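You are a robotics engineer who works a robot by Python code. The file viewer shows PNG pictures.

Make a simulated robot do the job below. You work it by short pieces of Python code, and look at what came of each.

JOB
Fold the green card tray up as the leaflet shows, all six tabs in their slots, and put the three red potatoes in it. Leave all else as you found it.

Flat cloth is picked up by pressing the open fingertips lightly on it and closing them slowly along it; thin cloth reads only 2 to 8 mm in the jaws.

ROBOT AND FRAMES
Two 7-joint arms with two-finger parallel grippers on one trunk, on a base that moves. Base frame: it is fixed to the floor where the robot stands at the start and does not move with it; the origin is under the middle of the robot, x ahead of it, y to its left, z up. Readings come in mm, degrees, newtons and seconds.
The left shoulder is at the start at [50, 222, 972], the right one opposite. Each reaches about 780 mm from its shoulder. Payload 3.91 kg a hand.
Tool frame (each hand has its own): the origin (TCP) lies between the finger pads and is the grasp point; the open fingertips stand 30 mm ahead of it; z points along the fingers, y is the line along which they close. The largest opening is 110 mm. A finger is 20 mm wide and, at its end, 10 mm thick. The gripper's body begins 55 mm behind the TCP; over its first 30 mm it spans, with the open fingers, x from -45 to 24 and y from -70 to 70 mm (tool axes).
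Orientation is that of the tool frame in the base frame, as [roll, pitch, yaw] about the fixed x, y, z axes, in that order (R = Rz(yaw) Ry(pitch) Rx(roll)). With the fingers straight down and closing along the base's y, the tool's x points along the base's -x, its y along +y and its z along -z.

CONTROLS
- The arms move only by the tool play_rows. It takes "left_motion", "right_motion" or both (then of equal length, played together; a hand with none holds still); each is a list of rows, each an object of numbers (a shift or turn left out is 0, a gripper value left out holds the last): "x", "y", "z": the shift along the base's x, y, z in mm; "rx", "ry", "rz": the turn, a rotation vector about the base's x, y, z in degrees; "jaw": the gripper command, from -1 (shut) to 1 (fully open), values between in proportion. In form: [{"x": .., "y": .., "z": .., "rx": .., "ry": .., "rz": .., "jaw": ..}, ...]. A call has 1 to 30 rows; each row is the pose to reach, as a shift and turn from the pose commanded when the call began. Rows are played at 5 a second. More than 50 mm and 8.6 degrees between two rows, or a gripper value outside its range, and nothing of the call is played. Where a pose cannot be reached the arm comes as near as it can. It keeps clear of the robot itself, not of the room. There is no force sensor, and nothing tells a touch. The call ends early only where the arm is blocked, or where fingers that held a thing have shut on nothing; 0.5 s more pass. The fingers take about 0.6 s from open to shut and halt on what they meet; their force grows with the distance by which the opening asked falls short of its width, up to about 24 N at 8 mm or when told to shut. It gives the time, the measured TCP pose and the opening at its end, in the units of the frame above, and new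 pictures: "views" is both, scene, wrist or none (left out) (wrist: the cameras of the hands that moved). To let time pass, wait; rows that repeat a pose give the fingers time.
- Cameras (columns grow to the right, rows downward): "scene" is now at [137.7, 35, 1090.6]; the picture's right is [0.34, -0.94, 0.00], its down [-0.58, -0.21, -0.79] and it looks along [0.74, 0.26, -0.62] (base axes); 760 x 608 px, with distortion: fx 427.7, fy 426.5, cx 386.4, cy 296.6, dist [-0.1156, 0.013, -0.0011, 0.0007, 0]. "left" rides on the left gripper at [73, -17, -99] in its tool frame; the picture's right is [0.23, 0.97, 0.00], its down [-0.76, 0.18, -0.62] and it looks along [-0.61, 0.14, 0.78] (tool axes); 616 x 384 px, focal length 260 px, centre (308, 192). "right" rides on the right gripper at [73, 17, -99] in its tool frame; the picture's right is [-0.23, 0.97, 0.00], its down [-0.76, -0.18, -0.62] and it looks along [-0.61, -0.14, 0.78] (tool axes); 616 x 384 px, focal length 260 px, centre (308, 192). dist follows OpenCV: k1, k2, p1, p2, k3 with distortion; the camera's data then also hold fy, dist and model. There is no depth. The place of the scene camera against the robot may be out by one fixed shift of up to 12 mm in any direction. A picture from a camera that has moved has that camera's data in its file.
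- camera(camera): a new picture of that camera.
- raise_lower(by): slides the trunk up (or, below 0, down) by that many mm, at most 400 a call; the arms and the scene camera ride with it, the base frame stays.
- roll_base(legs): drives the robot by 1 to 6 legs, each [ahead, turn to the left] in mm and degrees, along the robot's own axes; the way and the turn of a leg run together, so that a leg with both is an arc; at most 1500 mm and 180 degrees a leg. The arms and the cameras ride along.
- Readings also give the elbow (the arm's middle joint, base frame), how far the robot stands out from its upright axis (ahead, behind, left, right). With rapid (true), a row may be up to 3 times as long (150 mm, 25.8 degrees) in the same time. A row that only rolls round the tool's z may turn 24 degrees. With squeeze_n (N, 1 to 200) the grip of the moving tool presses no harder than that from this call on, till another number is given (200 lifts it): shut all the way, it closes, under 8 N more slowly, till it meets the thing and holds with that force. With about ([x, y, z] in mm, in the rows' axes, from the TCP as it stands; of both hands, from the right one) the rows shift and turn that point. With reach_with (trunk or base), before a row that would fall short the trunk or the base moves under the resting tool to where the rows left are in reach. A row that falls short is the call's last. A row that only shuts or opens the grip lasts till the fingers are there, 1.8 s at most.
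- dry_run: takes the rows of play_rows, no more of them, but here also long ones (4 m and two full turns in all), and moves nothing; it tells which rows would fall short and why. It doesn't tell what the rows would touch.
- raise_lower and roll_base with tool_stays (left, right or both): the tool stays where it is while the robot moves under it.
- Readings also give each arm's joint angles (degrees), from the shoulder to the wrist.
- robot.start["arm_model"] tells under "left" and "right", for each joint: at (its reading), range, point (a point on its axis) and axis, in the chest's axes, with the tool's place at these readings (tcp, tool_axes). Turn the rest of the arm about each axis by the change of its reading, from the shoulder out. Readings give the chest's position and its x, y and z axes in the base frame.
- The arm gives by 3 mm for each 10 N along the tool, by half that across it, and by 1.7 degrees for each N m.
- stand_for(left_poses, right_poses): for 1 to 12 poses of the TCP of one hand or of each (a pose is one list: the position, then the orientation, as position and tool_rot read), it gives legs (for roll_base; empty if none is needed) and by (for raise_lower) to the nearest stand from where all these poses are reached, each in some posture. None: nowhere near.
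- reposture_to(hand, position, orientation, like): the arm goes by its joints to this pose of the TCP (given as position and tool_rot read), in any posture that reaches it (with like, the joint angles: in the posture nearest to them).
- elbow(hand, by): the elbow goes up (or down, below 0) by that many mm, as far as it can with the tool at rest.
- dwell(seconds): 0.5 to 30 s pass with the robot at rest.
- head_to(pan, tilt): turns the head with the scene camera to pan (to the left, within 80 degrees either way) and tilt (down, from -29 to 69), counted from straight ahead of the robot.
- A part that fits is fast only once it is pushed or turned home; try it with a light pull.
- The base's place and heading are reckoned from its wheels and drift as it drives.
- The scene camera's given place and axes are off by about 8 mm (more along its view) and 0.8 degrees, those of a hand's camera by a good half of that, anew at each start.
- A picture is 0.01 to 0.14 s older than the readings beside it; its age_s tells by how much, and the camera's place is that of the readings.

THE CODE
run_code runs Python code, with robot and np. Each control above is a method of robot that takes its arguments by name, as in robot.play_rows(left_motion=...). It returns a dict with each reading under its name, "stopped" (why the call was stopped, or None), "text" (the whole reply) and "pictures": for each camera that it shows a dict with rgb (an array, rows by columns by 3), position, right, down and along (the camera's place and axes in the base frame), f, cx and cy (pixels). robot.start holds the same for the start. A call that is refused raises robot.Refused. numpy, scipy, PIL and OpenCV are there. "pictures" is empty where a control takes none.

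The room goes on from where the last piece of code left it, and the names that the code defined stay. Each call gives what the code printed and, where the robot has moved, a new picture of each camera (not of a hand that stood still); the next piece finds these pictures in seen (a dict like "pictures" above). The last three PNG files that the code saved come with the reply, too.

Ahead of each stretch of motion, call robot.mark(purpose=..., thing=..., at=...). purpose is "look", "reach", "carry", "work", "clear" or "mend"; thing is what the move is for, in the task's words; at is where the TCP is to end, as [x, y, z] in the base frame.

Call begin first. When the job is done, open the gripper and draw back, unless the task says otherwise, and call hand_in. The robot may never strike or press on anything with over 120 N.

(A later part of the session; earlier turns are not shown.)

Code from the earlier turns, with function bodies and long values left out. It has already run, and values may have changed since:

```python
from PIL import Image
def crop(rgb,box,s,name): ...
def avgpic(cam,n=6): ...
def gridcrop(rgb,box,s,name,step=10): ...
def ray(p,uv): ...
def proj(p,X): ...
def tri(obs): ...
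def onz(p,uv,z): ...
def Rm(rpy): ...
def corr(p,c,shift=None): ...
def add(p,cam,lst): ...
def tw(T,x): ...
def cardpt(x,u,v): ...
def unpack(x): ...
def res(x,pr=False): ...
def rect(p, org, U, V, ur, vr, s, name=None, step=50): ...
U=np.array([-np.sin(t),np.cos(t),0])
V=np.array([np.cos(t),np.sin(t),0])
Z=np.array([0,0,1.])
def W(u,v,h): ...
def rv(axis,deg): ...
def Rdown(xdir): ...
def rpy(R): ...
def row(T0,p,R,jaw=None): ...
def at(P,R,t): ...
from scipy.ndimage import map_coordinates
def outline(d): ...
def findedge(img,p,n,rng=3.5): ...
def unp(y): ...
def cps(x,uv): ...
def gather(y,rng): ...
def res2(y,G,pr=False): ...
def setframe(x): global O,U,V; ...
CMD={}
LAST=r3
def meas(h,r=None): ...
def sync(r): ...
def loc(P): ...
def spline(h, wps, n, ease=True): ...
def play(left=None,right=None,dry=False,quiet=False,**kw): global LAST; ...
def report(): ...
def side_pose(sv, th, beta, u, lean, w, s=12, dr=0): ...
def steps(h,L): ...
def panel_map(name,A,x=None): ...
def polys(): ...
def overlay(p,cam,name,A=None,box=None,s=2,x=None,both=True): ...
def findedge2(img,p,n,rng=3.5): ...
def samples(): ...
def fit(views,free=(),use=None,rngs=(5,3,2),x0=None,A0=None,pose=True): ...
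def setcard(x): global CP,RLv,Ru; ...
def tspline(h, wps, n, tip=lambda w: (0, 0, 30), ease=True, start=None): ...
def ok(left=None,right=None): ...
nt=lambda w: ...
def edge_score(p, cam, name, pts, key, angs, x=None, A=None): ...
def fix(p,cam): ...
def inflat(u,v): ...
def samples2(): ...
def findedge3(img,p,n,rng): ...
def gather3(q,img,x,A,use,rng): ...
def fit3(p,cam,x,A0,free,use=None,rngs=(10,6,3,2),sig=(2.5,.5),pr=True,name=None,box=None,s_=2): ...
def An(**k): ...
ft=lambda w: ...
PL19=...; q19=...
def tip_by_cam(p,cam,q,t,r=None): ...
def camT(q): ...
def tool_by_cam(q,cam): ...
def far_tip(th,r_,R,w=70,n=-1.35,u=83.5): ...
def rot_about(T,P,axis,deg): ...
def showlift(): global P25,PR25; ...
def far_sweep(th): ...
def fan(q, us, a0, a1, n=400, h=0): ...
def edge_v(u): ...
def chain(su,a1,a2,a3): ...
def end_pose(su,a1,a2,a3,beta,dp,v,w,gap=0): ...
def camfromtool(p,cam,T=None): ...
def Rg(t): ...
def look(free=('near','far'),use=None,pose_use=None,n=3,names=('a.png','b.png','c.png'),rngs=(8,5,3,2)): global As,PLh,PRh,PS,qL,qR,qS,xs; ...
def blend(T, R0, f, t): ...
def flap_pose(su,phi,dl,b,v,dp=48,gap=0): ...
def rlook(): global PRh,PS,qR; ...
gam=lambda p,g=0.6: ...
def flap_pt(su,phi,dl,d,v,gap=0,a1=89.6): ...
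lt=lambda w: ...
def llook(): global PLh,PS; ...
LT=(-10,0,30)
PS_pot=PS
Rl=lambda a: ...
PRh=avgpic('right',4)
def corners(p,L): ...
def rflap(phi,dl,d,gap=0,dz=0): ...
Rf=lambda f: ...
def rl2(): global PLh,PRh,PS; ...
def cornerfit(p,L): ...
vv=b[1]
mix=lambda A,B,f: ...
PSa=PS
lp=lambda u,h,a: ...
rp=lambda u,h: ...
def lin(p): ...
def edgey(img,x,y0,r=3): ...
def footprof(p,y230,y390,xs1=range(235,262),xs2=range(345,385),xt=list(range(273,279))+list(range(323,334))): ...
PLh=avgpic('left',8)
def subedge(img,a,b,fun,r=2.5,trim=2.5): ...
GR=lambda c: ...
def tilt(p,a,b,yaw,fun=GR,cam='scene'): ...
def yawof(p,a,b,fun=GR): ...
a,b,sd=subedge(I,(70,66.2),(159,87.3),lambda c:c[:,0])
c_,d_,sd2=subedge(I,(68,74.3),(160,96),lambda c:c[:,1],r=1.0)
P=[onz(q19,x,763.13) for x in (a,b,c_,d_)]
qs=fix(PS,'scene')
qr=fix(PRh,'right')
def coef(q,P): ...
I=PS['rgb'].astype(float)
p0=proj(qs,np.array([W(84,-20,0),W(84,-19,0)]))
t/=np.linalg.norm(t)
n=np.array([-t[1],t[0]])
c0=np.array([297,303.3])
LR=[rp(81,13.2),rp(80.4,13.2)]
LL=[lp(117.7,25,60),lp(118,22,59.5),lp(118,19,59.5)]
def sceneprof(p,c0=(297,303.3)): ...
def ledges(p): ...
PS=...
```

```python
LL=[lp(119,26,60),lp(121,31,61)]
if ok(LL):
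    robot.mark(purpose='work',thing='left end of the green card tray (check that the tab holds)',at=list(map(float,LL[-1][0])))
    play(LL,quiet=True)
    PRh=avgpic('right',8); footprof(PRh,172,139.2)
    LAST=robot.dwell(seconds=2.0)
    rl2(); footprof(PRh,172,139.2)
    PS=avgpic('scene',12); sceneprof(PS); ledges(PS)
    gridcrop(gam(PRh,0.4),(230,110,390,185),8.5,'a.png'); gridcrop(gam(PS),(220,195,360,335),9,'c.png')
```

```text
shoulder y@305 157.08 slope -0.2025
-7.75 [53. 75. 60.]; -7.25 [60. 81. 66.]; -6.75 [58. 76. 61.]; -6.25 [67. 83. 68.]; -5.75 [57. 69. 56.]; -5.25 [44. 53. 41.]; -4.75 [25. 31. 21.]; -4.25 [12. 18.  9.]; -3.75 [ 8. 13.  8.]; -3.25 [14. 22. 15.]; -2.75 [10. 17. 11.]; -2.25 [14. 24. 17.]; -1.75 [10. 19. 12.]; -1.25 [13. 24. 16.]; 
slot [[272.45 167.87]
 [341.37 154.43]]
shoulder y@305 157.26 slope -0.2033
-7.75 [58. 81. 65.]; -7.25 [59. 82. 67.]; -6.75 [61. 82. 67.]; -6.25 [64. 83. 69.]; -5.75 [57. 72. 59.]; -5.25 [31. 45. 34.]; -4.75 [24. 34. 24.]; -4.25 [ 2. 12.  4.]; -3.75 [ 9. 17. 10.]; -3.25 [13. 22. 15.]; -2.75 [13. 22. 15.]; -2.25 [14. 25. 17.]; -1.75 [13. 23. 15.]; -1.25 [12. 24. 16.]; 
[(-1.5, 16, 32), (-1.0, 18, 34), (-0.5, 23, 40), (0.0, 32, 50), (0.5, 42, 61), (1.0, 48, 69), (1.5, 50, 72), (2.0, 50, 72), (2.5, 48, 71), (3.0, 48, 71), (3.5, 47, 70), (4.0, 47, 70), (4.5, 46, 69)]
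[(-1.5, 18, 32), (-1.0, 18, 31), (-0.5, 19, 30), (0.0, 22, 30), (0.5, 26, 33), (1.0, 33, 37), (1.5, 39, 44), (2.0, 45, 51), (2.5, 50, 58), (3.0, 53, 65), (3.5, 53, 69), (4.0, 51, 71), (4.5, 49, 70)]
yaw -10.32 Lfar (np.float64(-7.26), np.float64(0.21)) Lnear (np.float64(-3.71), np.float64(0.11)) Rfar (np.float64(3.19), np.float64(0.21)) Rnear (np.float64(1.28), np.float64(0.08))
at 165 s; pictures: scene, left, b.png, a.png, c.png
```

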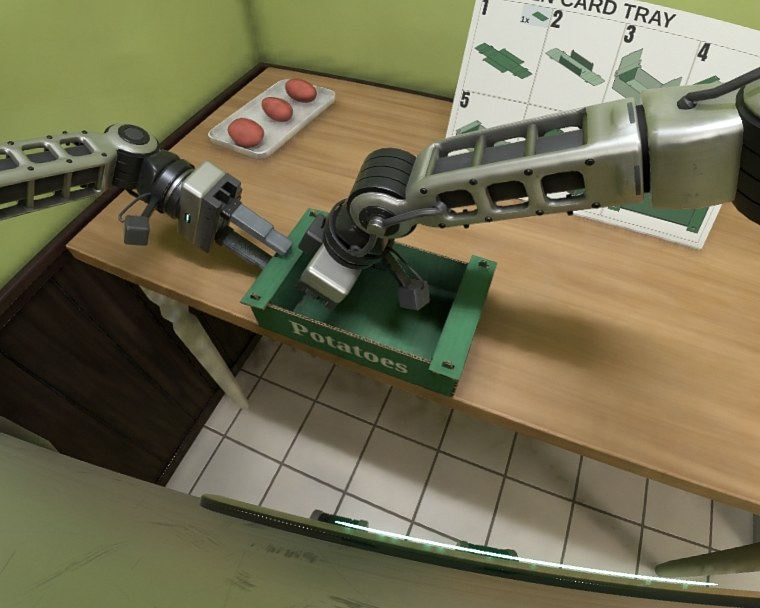

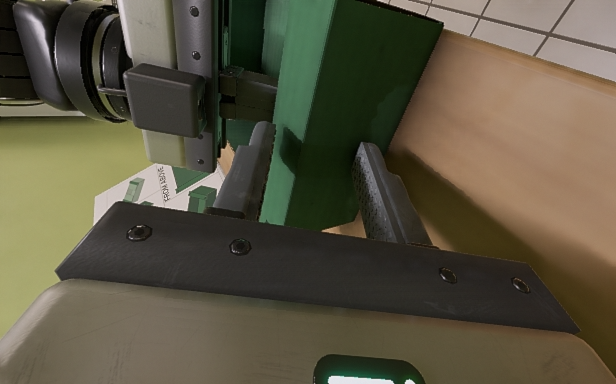

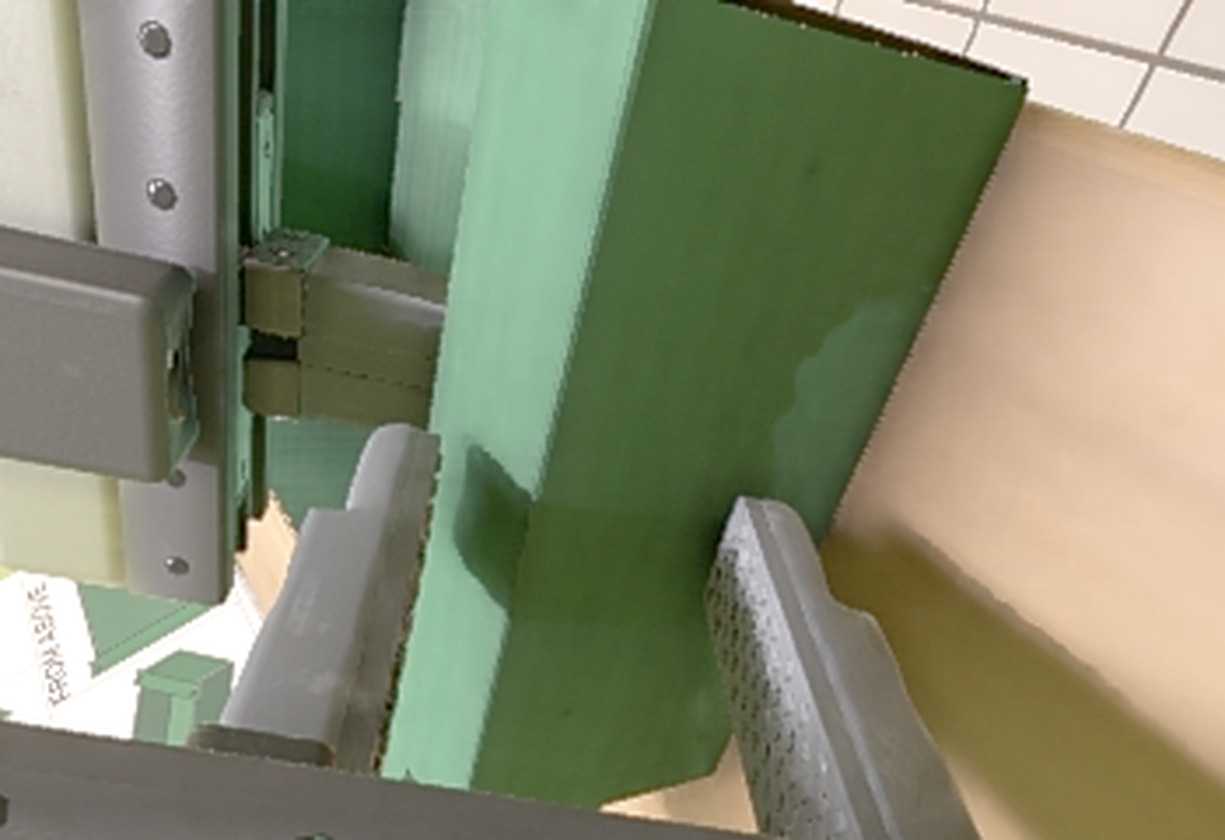

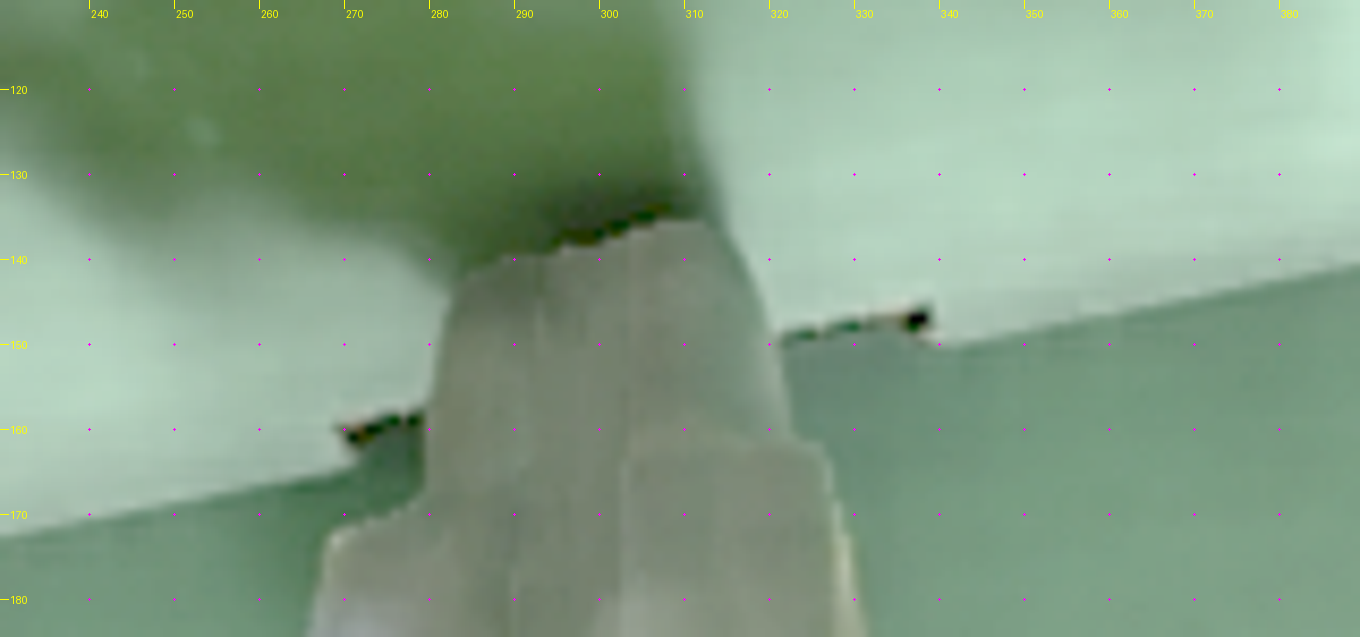

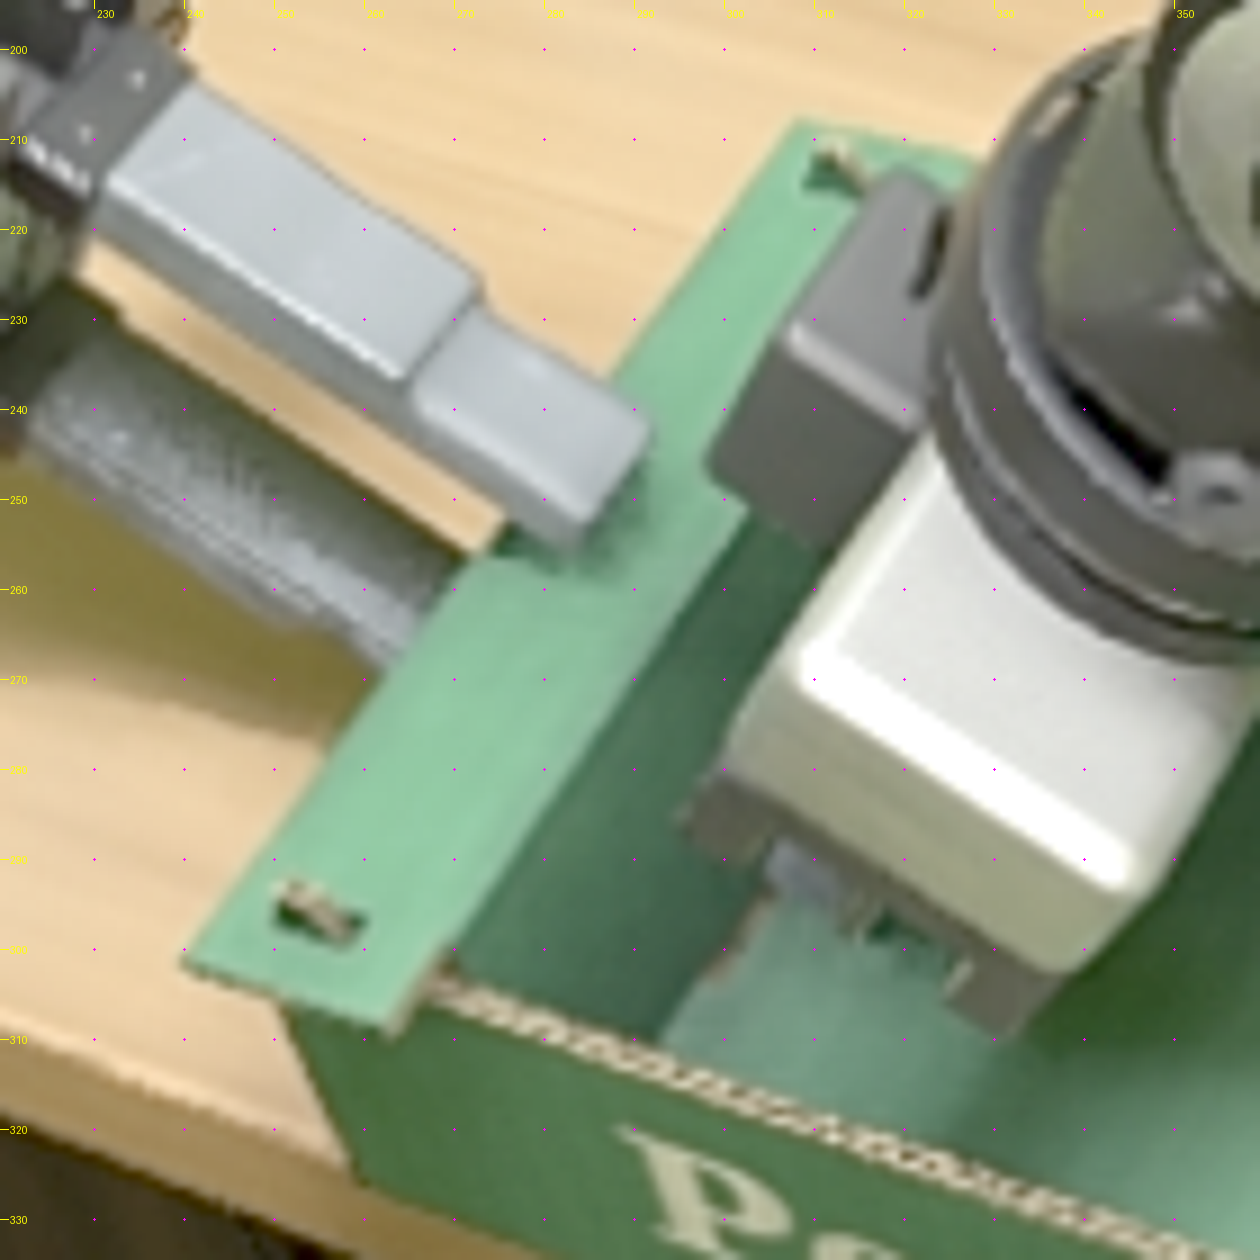

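```python
f=lambda c:c[:,2]+c[:,1]-c[:,0]
y=-10.32
print('near top L',tilt(PS,(272,306),(330,328.3),y,fun=lambda c:c[:,1]-c[:,0]),'near top R',tilt(PS,(370,343),(426,364),y))
def ridge(p,a,b,yaw,r=3):
    img=p['rgb'].astype(float); a=np.array(a,float); b=np.array(b,float)
    for it in range(3):
        Ln=np.linalg.norm(b-a); t=(b-a)/Ln; n=np.array([-t[1],t[0]]); S=np.arange(0,Ln,.5); ts=np.linspace(-r,r,31)
        G=np.array([map_coordinates(img[...,0]-0.62*img[...,1],[(a+t*s+ts[:,None]*n)[:,1],(a+t*s+ts[:,None]*n)[:,0]],order=1) for s in S]); G=np.clip(G-4,0,None)
        c=np.polyfit(S,(G*ts).sum(1)/(G.sum(1)+1e-6),1,w=G.sum(1)); a,b=a+n*c[1],b+n*(c[1]+c[0]*Ln)
    q=fix(p,'scene'); n=np.cross(ray(q,a)[1],ray(q,b)[1]); u=np.array([-np.sin(np.radians(yaw)),np.cos(np.radians(yaw)),0]); return round(np.degrees(np.arctan(-(n@u)/n[2])),2)
print('ridge L',ridge(PS,(272,305.5),(330,327.3),y),'R',ridge(PS,(370,341),(426,361.5),y))
y0=yawof(PS_pot,(270,338),(464,411))[0]; print('129 s yaw',y0,'Rnear',tilt(PS_pot,(441,387),(472,398),-9.98,fun=f))
print('151 s Rnear',tilt(PSa,(414,363.7),(444,374.5),-10.5,fun=f))
A=[np.array(Image.fromarray(gam(p)).crop(b).resize((600,480),Image.BICUBIC)) for p,b in [(PSa,(224,283,274,323)),(PS,(234,287,284,327)),(PS,(420,350,470,390)),(PS,(295,197,345,237)),(PS,(458,243,508,283)),(PS_pot,(432,368,482,408))]]
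Image.fromarray(np.vstack([np.hstack(A[:3]),np.hstack(A[3:])])).save('m.png')
crop(gam(PLh,0.4),(235,0,305,80),12,'a.png'); Image.fromarray(gam(PRh,0.45)).resize((1232,768),Image.BICUBIC).save('b.png')
```

```text
near top L (np.float64(-0.17), np.float64(0.11)) near top R (np.float64(0.07), np.float64(0.1))
ridge L -0.05 R 0.08
129 s yaw -10.083201936379458 Rnear (np.float64(-0.19), np.float64(0.15))
151 s Rnear (np.float64(1.52), np.float64(0.16))
at 165 s; pictures: m.png, a.png, b.png
```

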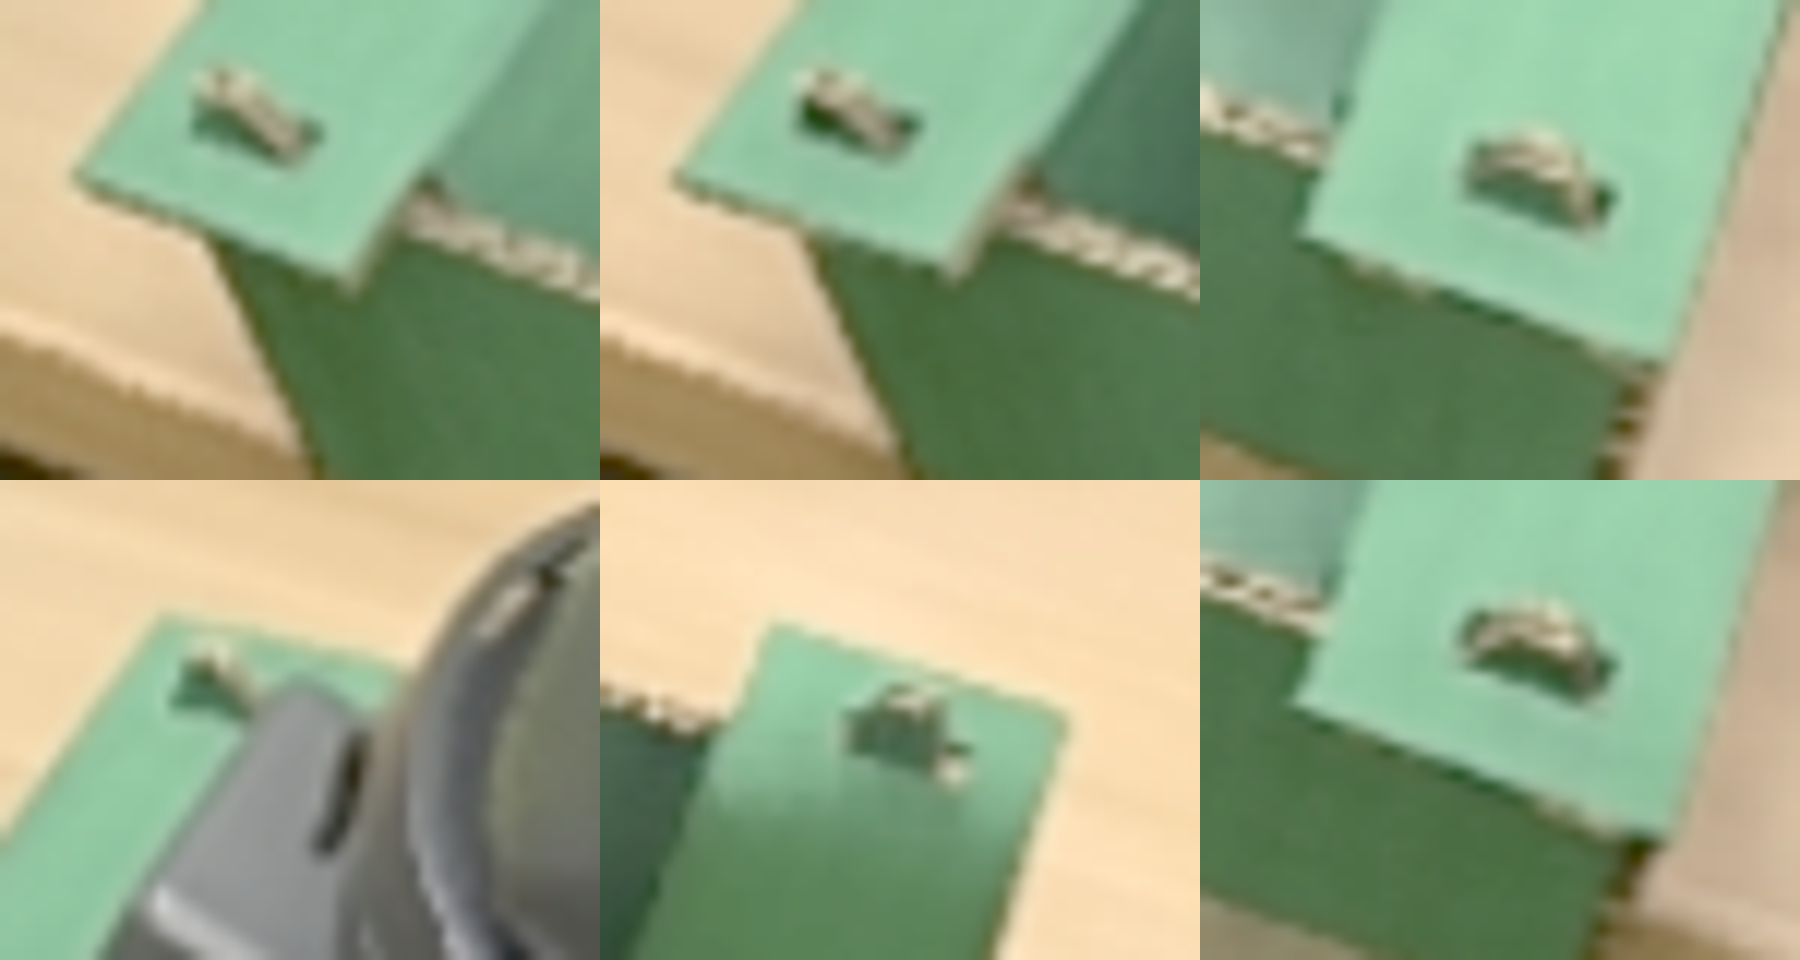

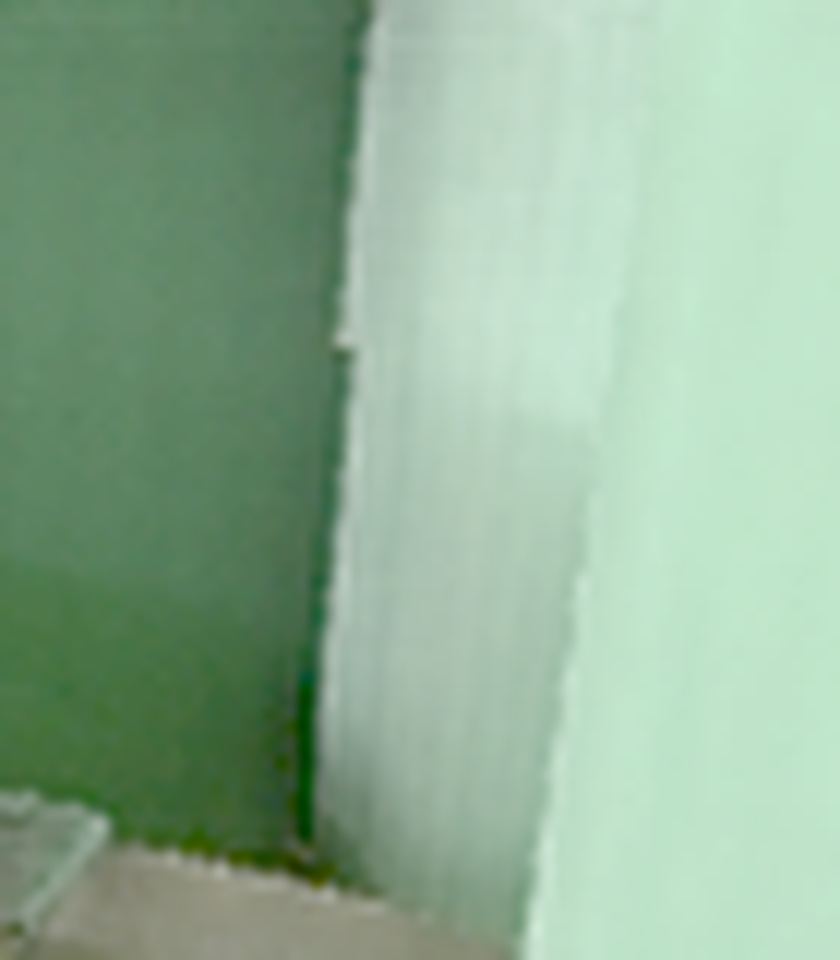

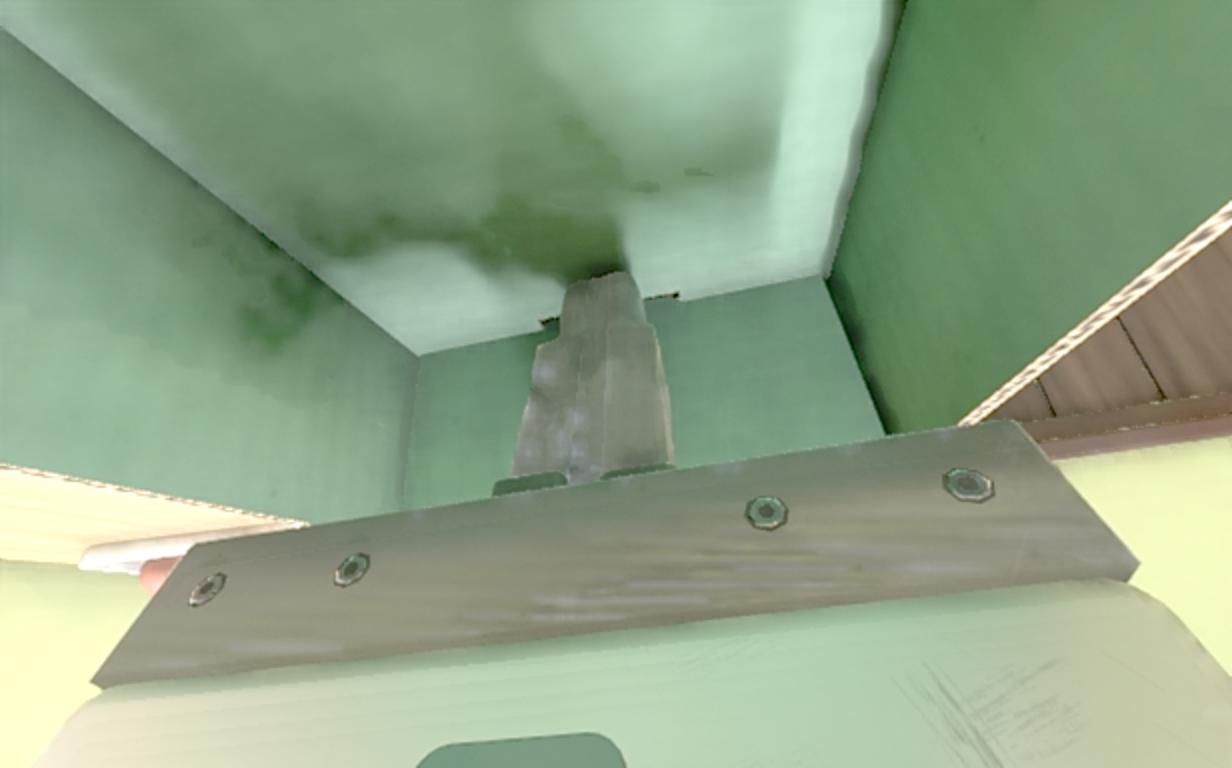

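```python
lw=lambda u,h,a,w,j=None:(*at(W(u,vv,h),Rl(a),ft(w)),w if j is None else j)
LL=[lw(120.5,37.5,53,44),lw(119.5,42,45,44),lw(119,46.5,37,44),lw(118,49,29,44),lw(117.5,42.5,25,44)]
for T in LL: print(loc(tw(T,nt(44))))
print(steps('left',LL))
if ok(LL):
    robot.mark(purpose='mend',thing='left double wall of the green card tray (seat the flap tab)',at=list(map(float,LL[-1][0])))
    play(LL)
    rl2(); footprof(PRh,172,139.2); gridcrop(gam(PS),(220,195,360,335),9,'c.png')
```

```text
[94.02 -2.26 72.64]
[88.39 -2.26 73.11]
[83.86 -2.26 72.98]
[79.52 -2.26 70.33]
[77.62 -2.26 61.1 ]
(np.float64(8.412888143911731), np.float64(8.0))
left tcp(u,v,h) [108.51  -2.45  78.37] err [-1.73 -0.19 -0.62] rot [ 0.   -0.1  -0.14] w 43.6 q [82.9, 60.4, -101.3, 101.8, 106.7, -62.0, 22.9] elb [444.7, 471.2, 1095.8]
right tcp(u,v,h) [57.52 -2.61 34.47] err [ 0.03 -0.35 -0.53] rot [-0.09 -0.1  -0.29] w 0.0 q [86.4, -5.9, -116.9, 78.5, -92.9, 35.6, -171.1] elb [575.1, -173.2, 1095.0]
t 167.2 chest [231.2, 1.1, 1121.9]
slot [[272.59 168.06]
 [341.66 154.59]]
shoulder y@305 157.47 slope -0.2057
-7.75 [50. 72. 57.]; -7.25 [38. 54. 41.]; -6.75 [55. 74. 60.]; -6.25 [41. 54. 43.]; -5.75 [54. 69. 56.]; -5.25 [19. 29. 20.]; -4.75 [23. 32. 23.]; -4.25 [2. 9. 3.]; -3.75 [10. 18. 10.]; -3.25 [ 9. 16. 10.]; -2.75 [14. 23. 16.]; -2.25 [10. 17. 11.]; -1.75 [13. 24. 16.]; -1.25 [ 9. 17. 11.];
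at 167 s; pictures: scene, left, a.png, b.png, c.png
```

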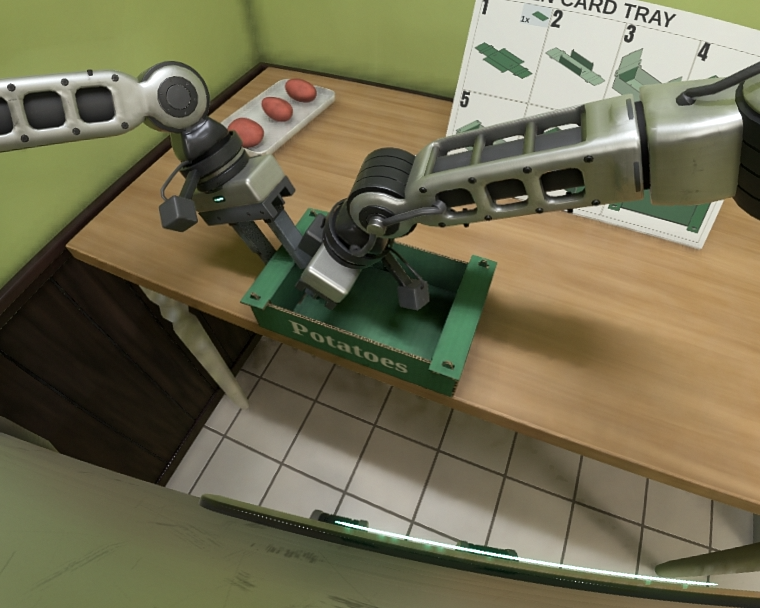

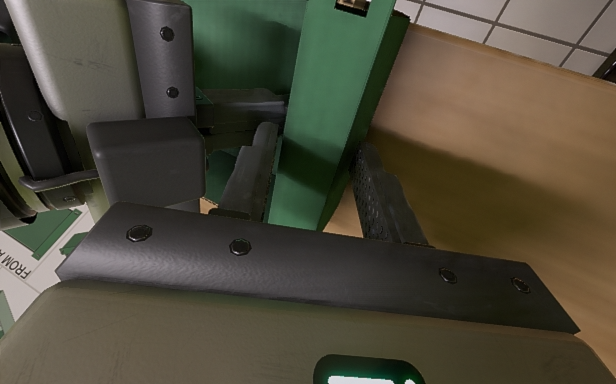

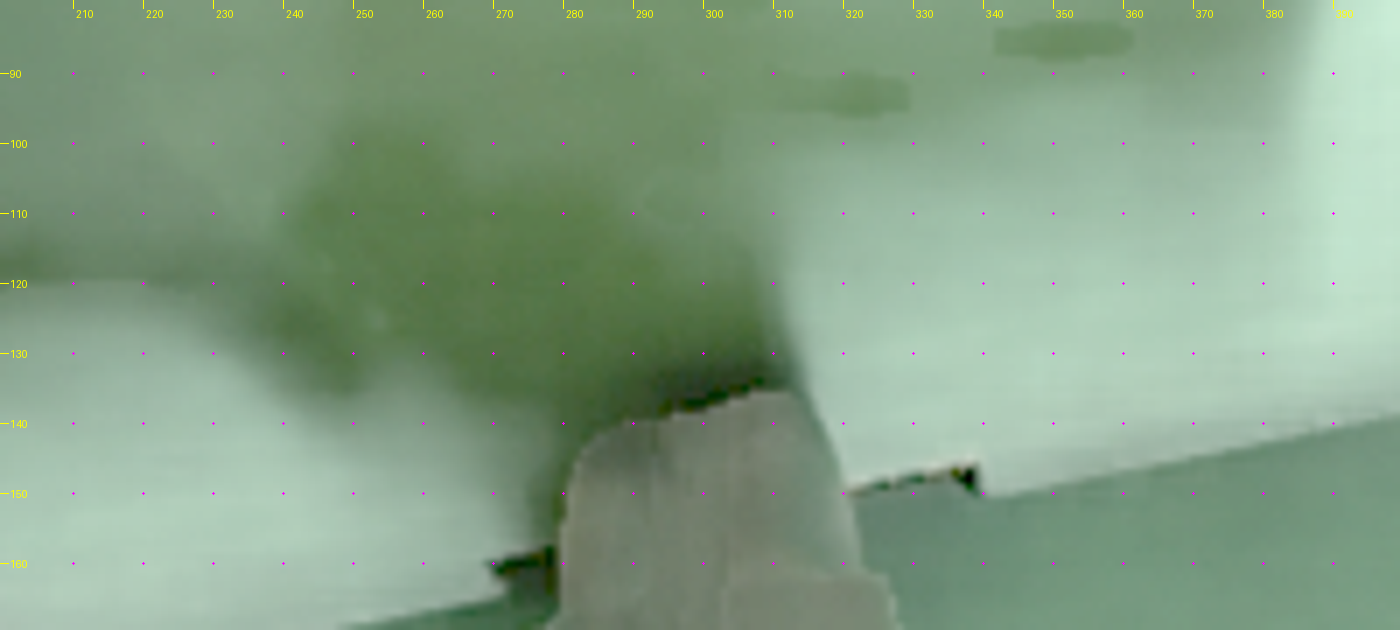

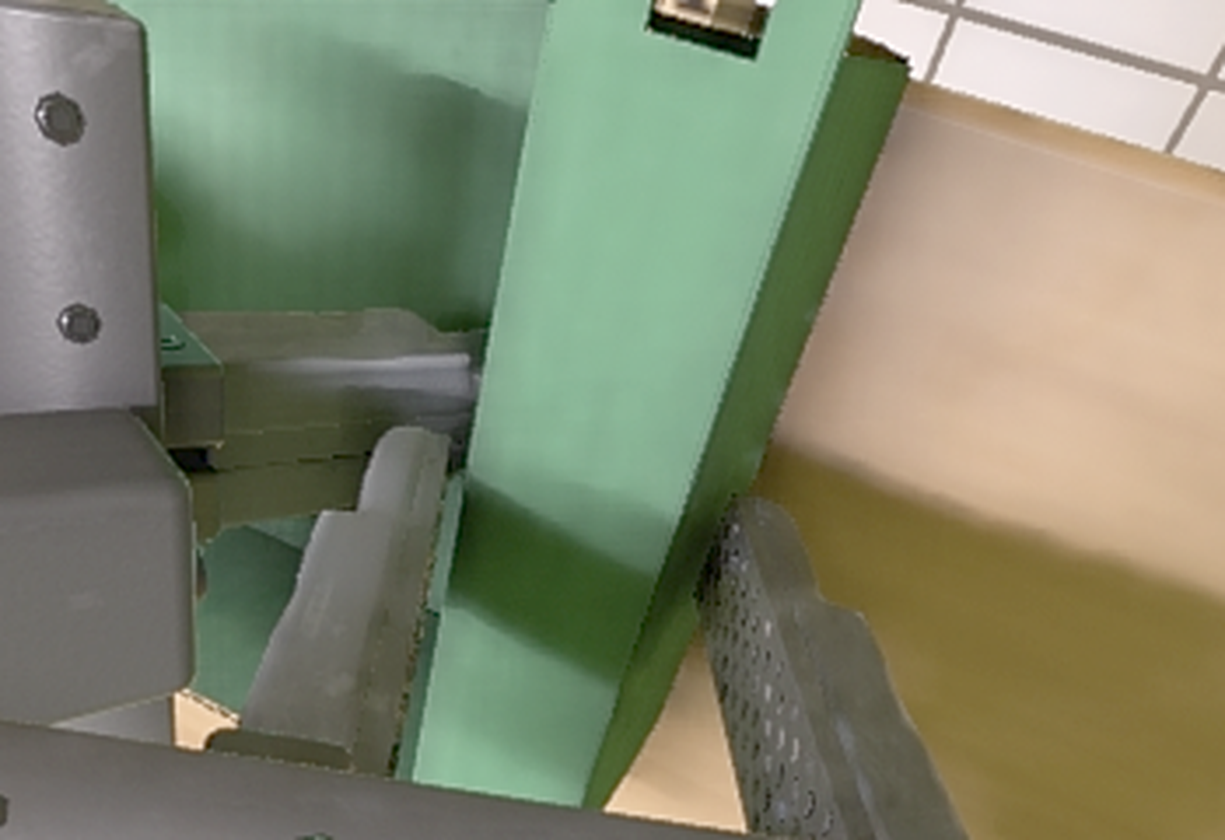

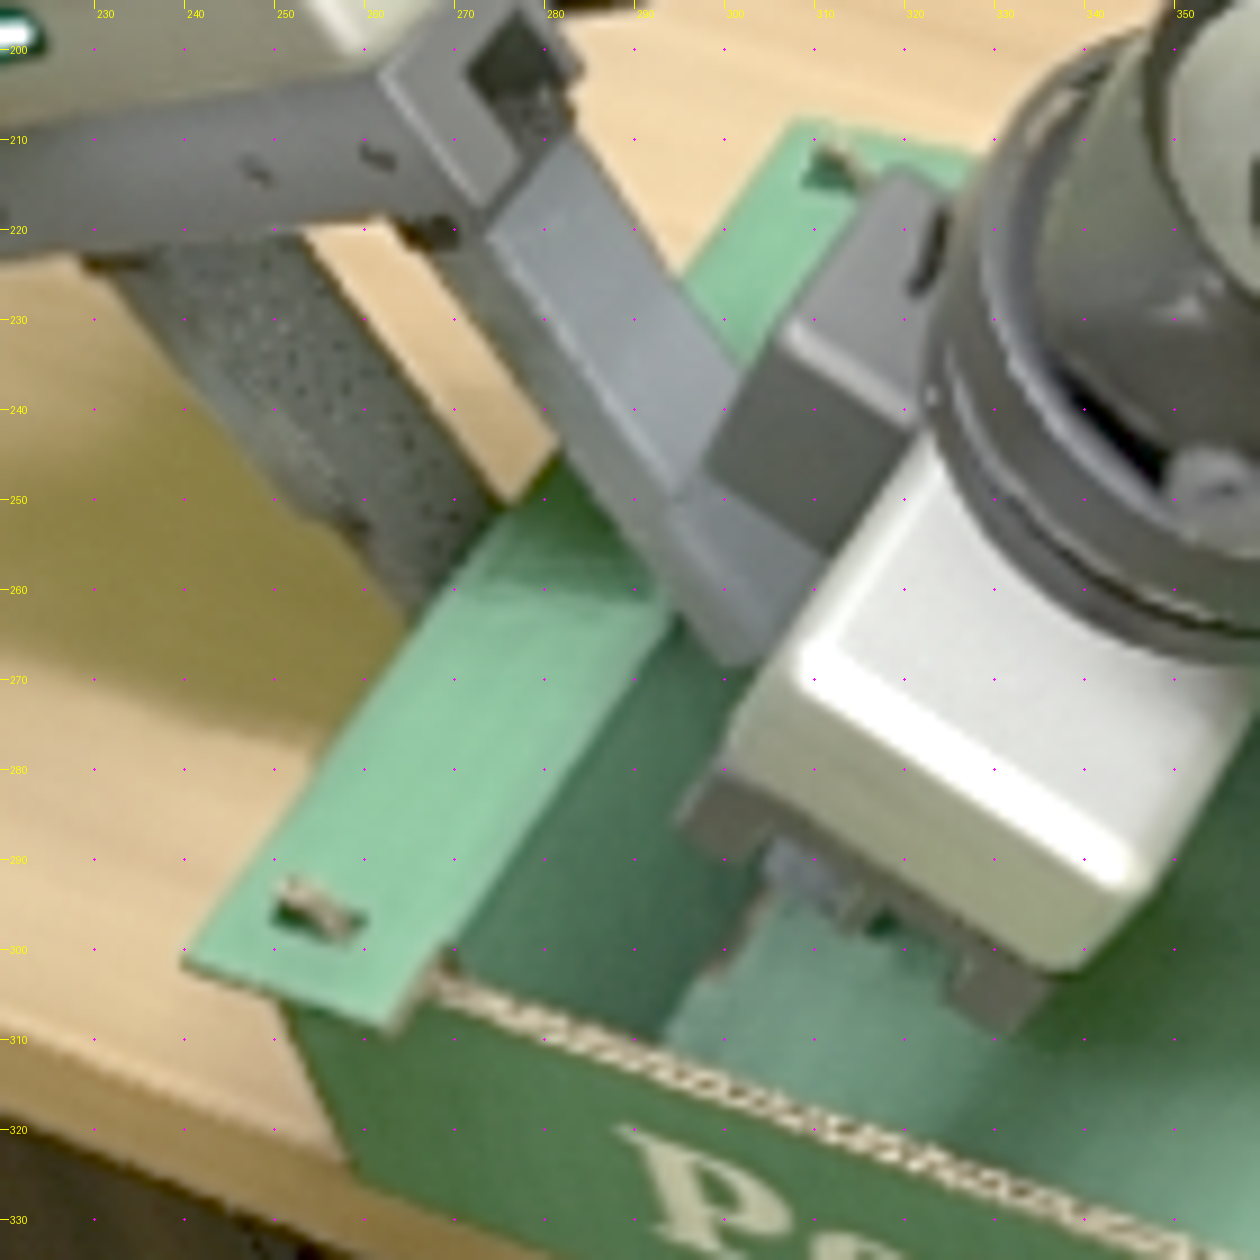

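```python
pL,RL_=CMD['left']
play([(pL+U*0.7,RL_,30)],[rp(82.4,13.2)],quiet=True,squeeze_n=5)
if LAST['left_width']>41: LAST=robot.dwell(seconds=0.6)
report()
rl2(); footprof(PRh,171,138.2); gridcrop(gam(PS),(220,195,360,335),9,'c.png'); gridcrop(gam(PRh,0.4),(230,110,390,185),8.5,'a.png')
PS=avgpic('scene',12); sceneprof(PS); ledges(PS)
```

```text
left tcp(u,v,h) [110.1   -1.02  80.07] err [-0.84  1.24  1.08] rot [ 0.   -0.1  -0.14] w 38.3 q [82.9, 60.6, -101.2, 101.9, 106.8, -62.2, 22.9] elb [437.9, 472.7, 1094.9]
right tcp(u,v,h) [59.22 -2.73 34.87] err [-0.26 -0.47 -0.13] rot [-0.09 -0.1  -0.29] w 0.0 q [86.2, -6.3, -116.8, 77.9, -92.7, 35.7, -171.5] elb [573.3, -171.6, 1094.0]
t 168.2 chest [231.2, 1.0, 1121.8]
slot [[272.49 164.58]
 [342.1  150.77]]
shoulder y@305 155.76 slope -0.2039
-7.75 [52. 73. 58.]; -7.25 [53. 73. 58.]; -6.75 [55. 74. 60.]; -6.25 [59. 73. 60.]; -5.75 [43. 57. 45.]; -5.25 [36. 45. 35.]; -4.75 [14. 23. 14.]; -4.25 [10. 15.  8.]; -3.75 [11. 20. 12.]; -3.25 [12. 19. 13.]; -2.75 [13. 22. 15.]; -2.25 [12. 21. 14.]; -1.75 [12. 22. 15.]; -1.25 [11. 21. 14.]; 
[(-1.5, 16, 32), (-1.0, 19, 35), (-0.5, 25, 43), (0.0, 35, 54), (0.5, 44, 65), (1.0, 49, 71), (1.5, 51, 73), (2.0, 50, 73), (2.5, 49, 72), (3.0, 47, 70), (3.5, 46, 69), (4.0, 45, 68), (4.5, 45, 67)]
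[(-1.5, 16, 30), (-1.0, 17, 29), (-0.5, 18, 29), (0.0, 20, 29), (0.5, 24, 31), (1.0, 30, 36), (1.5, 36, 42), (2.0, 42, 50), (2.5, 46, 57), (3.0, 48, 62), (3.5, 48, 65), (4.0, 46, 65), (4.5, 44, 64)]
yaw -10.33 Lfar (np.float64(-7.09), np.float64(0.19)) Lnear (np.float64(-3.54), np.float64(0.1)) Rfar (np.float64(2.79), np.float64(0.25)) Rnear (np.float64(1.79), np.float64(0.08))
at 168 s; pictures: scene, left, b.png, c.png, a.png
```

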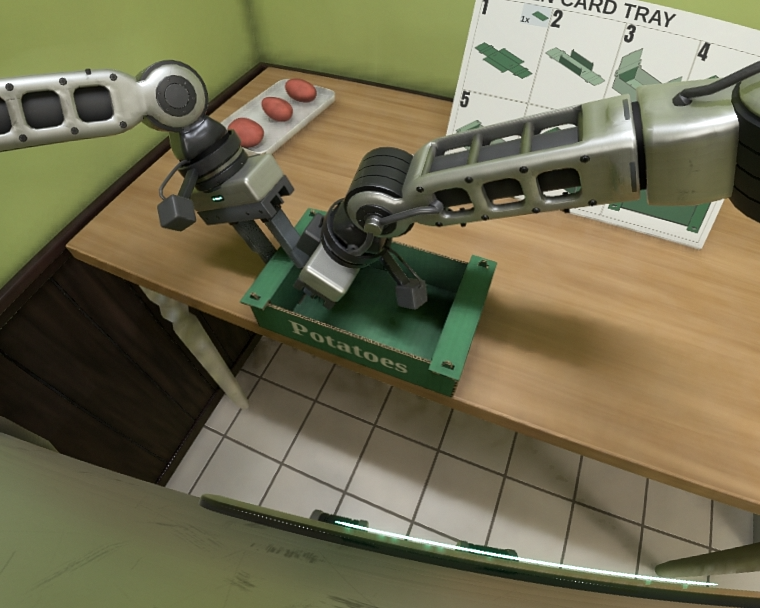

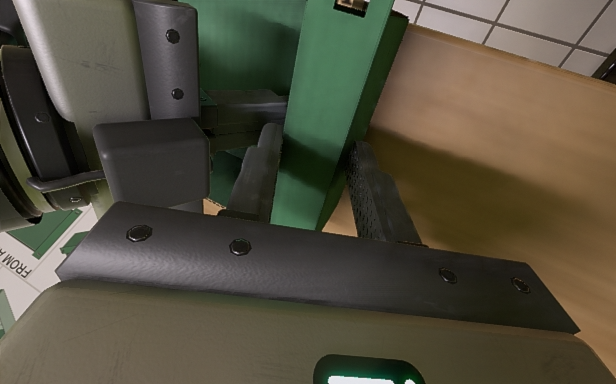

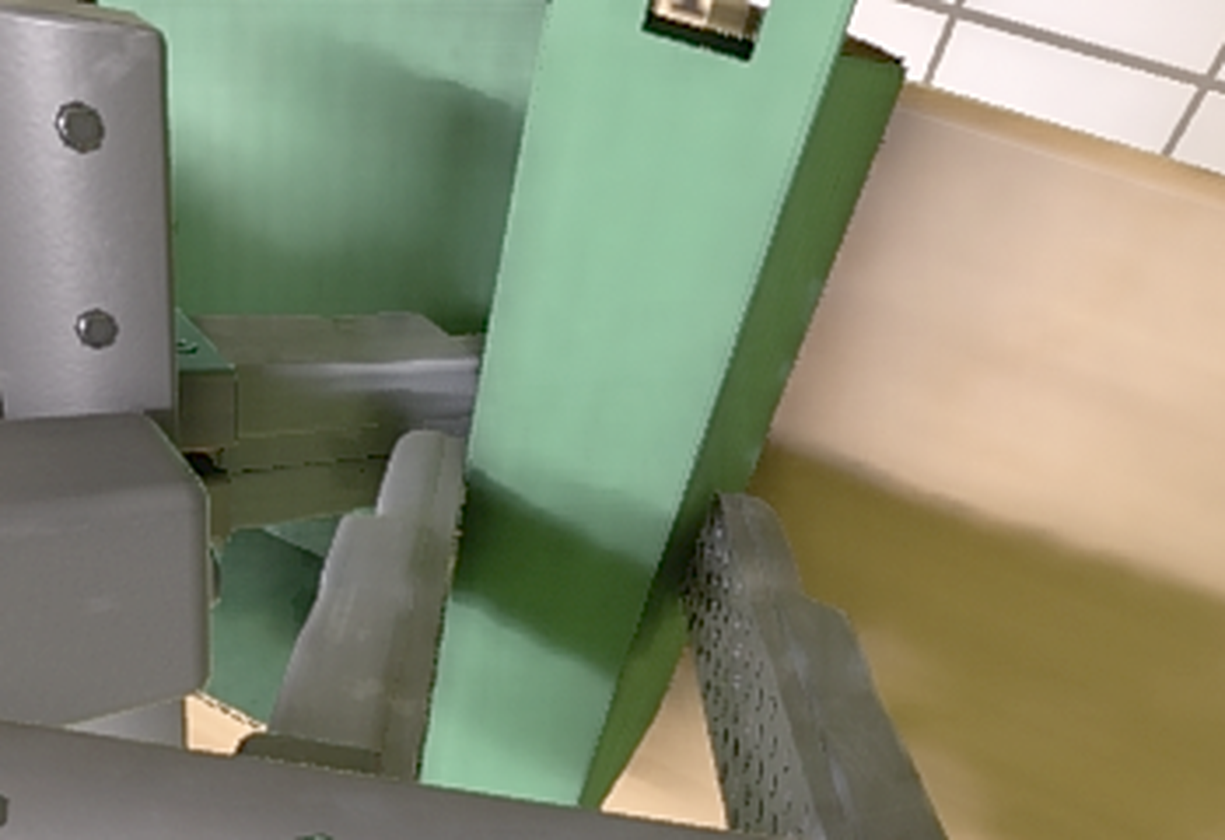

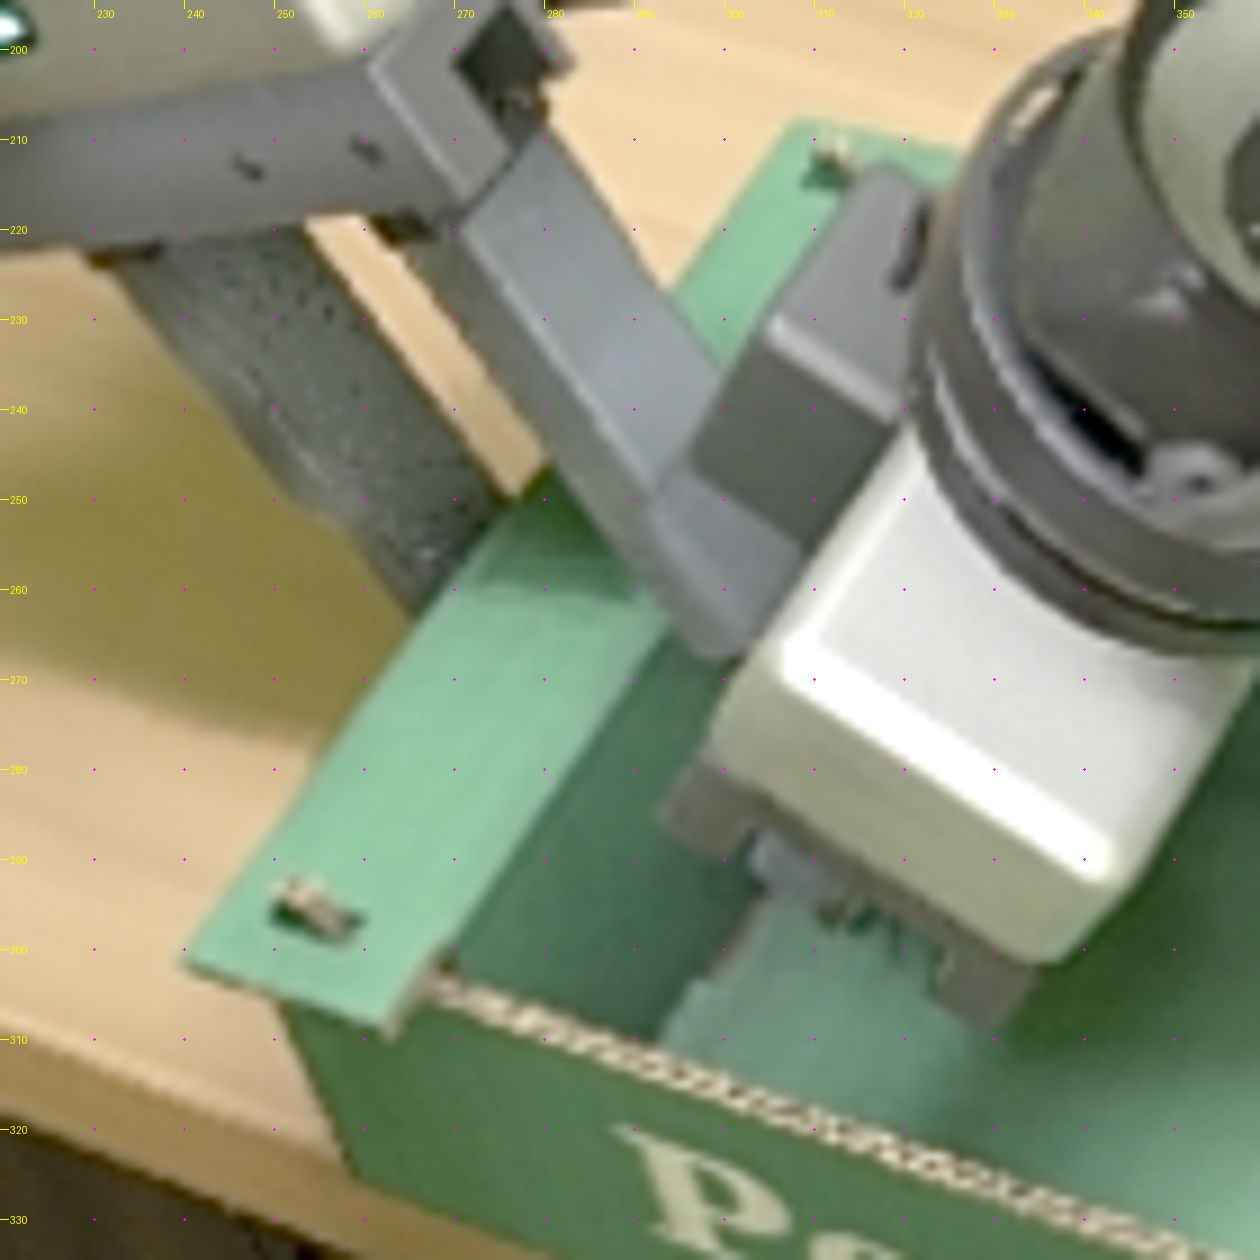

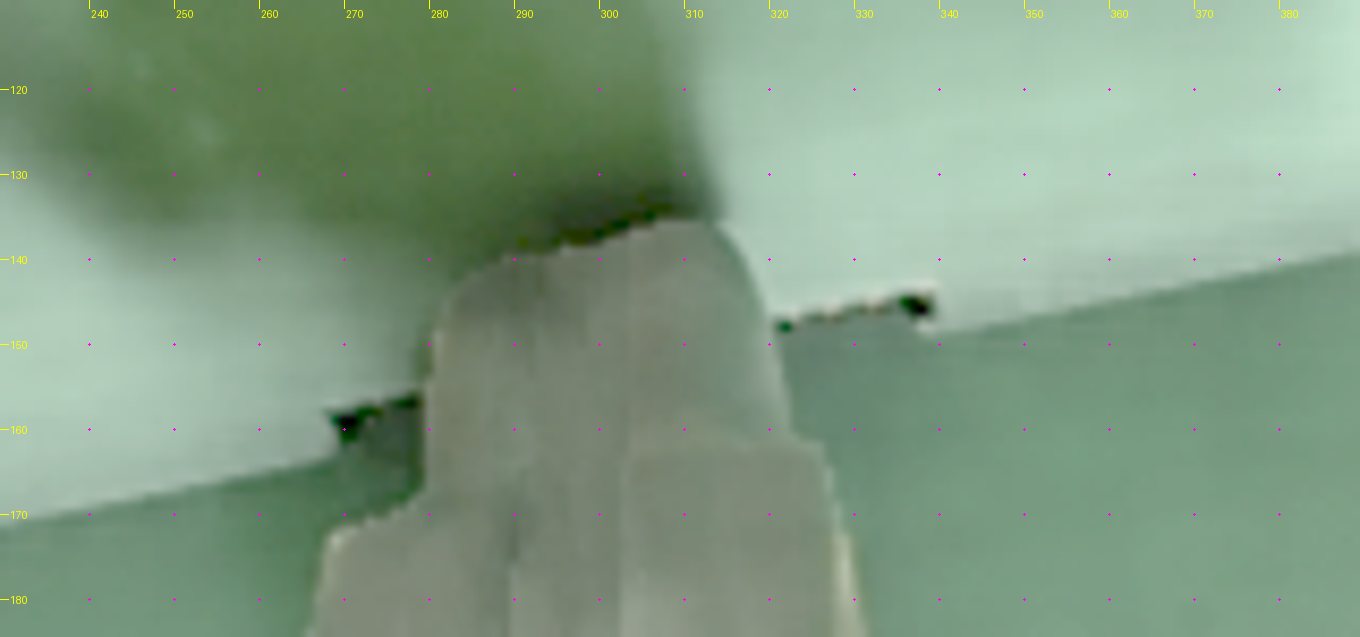

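```python
TG=CMD['left']; Pf=tw(TG,ft(38.3))
def chk():
    global PS
    rl2(); footprof(PRh,171,138.2); gridcrop(gam(PS),(220,195,360,335),9,'c.png'); gridcrop(gam(PRh,0.4),(230,110,390,185),8.5,'a.png')
    PS=avgpic('scene',12); sceneprof(PS); ledges(PS)
play([(*rot_about(TG,Pf,V,-3),30)])
chk()
```

```text
left tcp(u,v,h) [112.59  -2.4   78.37] err [-0.21 -0.14 -0.82] rot [-0.2   0.    0.06] w 38.6 q [81.5, 61.5, -100.1, 100.5, 110.1, -61.6, 19.0] elb [439.6, 472.3, 1091.9]
right tcp(u,v,h) [59.11 -2.81 35.07] err [-0.38 -0.55  0.07] rot [-0.09 -0.1  -0.29] w 0.0 q [86.2, -6.3, -116.8, 77.9, -92.7, 35.7, -171.4] elb [573.3, -171.6, 1094.0]
t 169.1 chest [231.0, 1.0, 1121.9]
slot [[272.39 164.43]
 [341.89 150.63]]
shoulder y@305 156.39 slope -0.203
-7.75 [60. 84. 67.]; -7.25 [53. 75. 60.]; -6.75 [62. 85. 69.]; -6.25 [57. 76. 62.]; -5.75 [53. 72. 58.]; -5.25 [25. 40. 30.]; -4.75 [16. 30. 20.]; -4.25 [ 4. 15.  7.]; -3.75 [12. 24. 15.]; -3.25 [12. 22. 15.]; -2.75 [16. 27. 19.]; -2.25 [13. 23. 15.]; -1.75 [15. 27. 18.]; -1.25 [12. 23. 15.]; 
[(-1.5, 20, 37), (-1.0, 21, 39), (-0.5, 25, 43), (0.0, 32, 50), (0.5, 41, 59), (1.0, 48, 66), (1.5, 52, 71), (2.0, 54, 73), (2.5, 55, 74), (3.0, 56, 75), (3.5, 56, 75), (4.0, 56, 75), (4.5, 58, 75)]
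[(-1.5, 19, 35), (-1.0, 19, 35), (-0.5, 19, 34), (0.0, 18, 32), (0.5, 15, 29), (1.0, 12, 25), (1.5, 11, 24), (2.0, 15, 30), (2.5, 27, 43), (3.0, 42, 60), (3.5, 52, 72), (4.0, 54, 76), (4.5, 53, 76)]
yaw -9.4 Lfar (np.float64(-11.46), np.float64(0.29)) Lnear (np.float64(-7.33), np.float64(0.16)) Rfar (np.float64(9.17), np.float64(2.19)) Rnear (np.float64(9.54), np.float64(0.81))
at 169 s; pictures: scene, left, b.png, c.png, a.png
```

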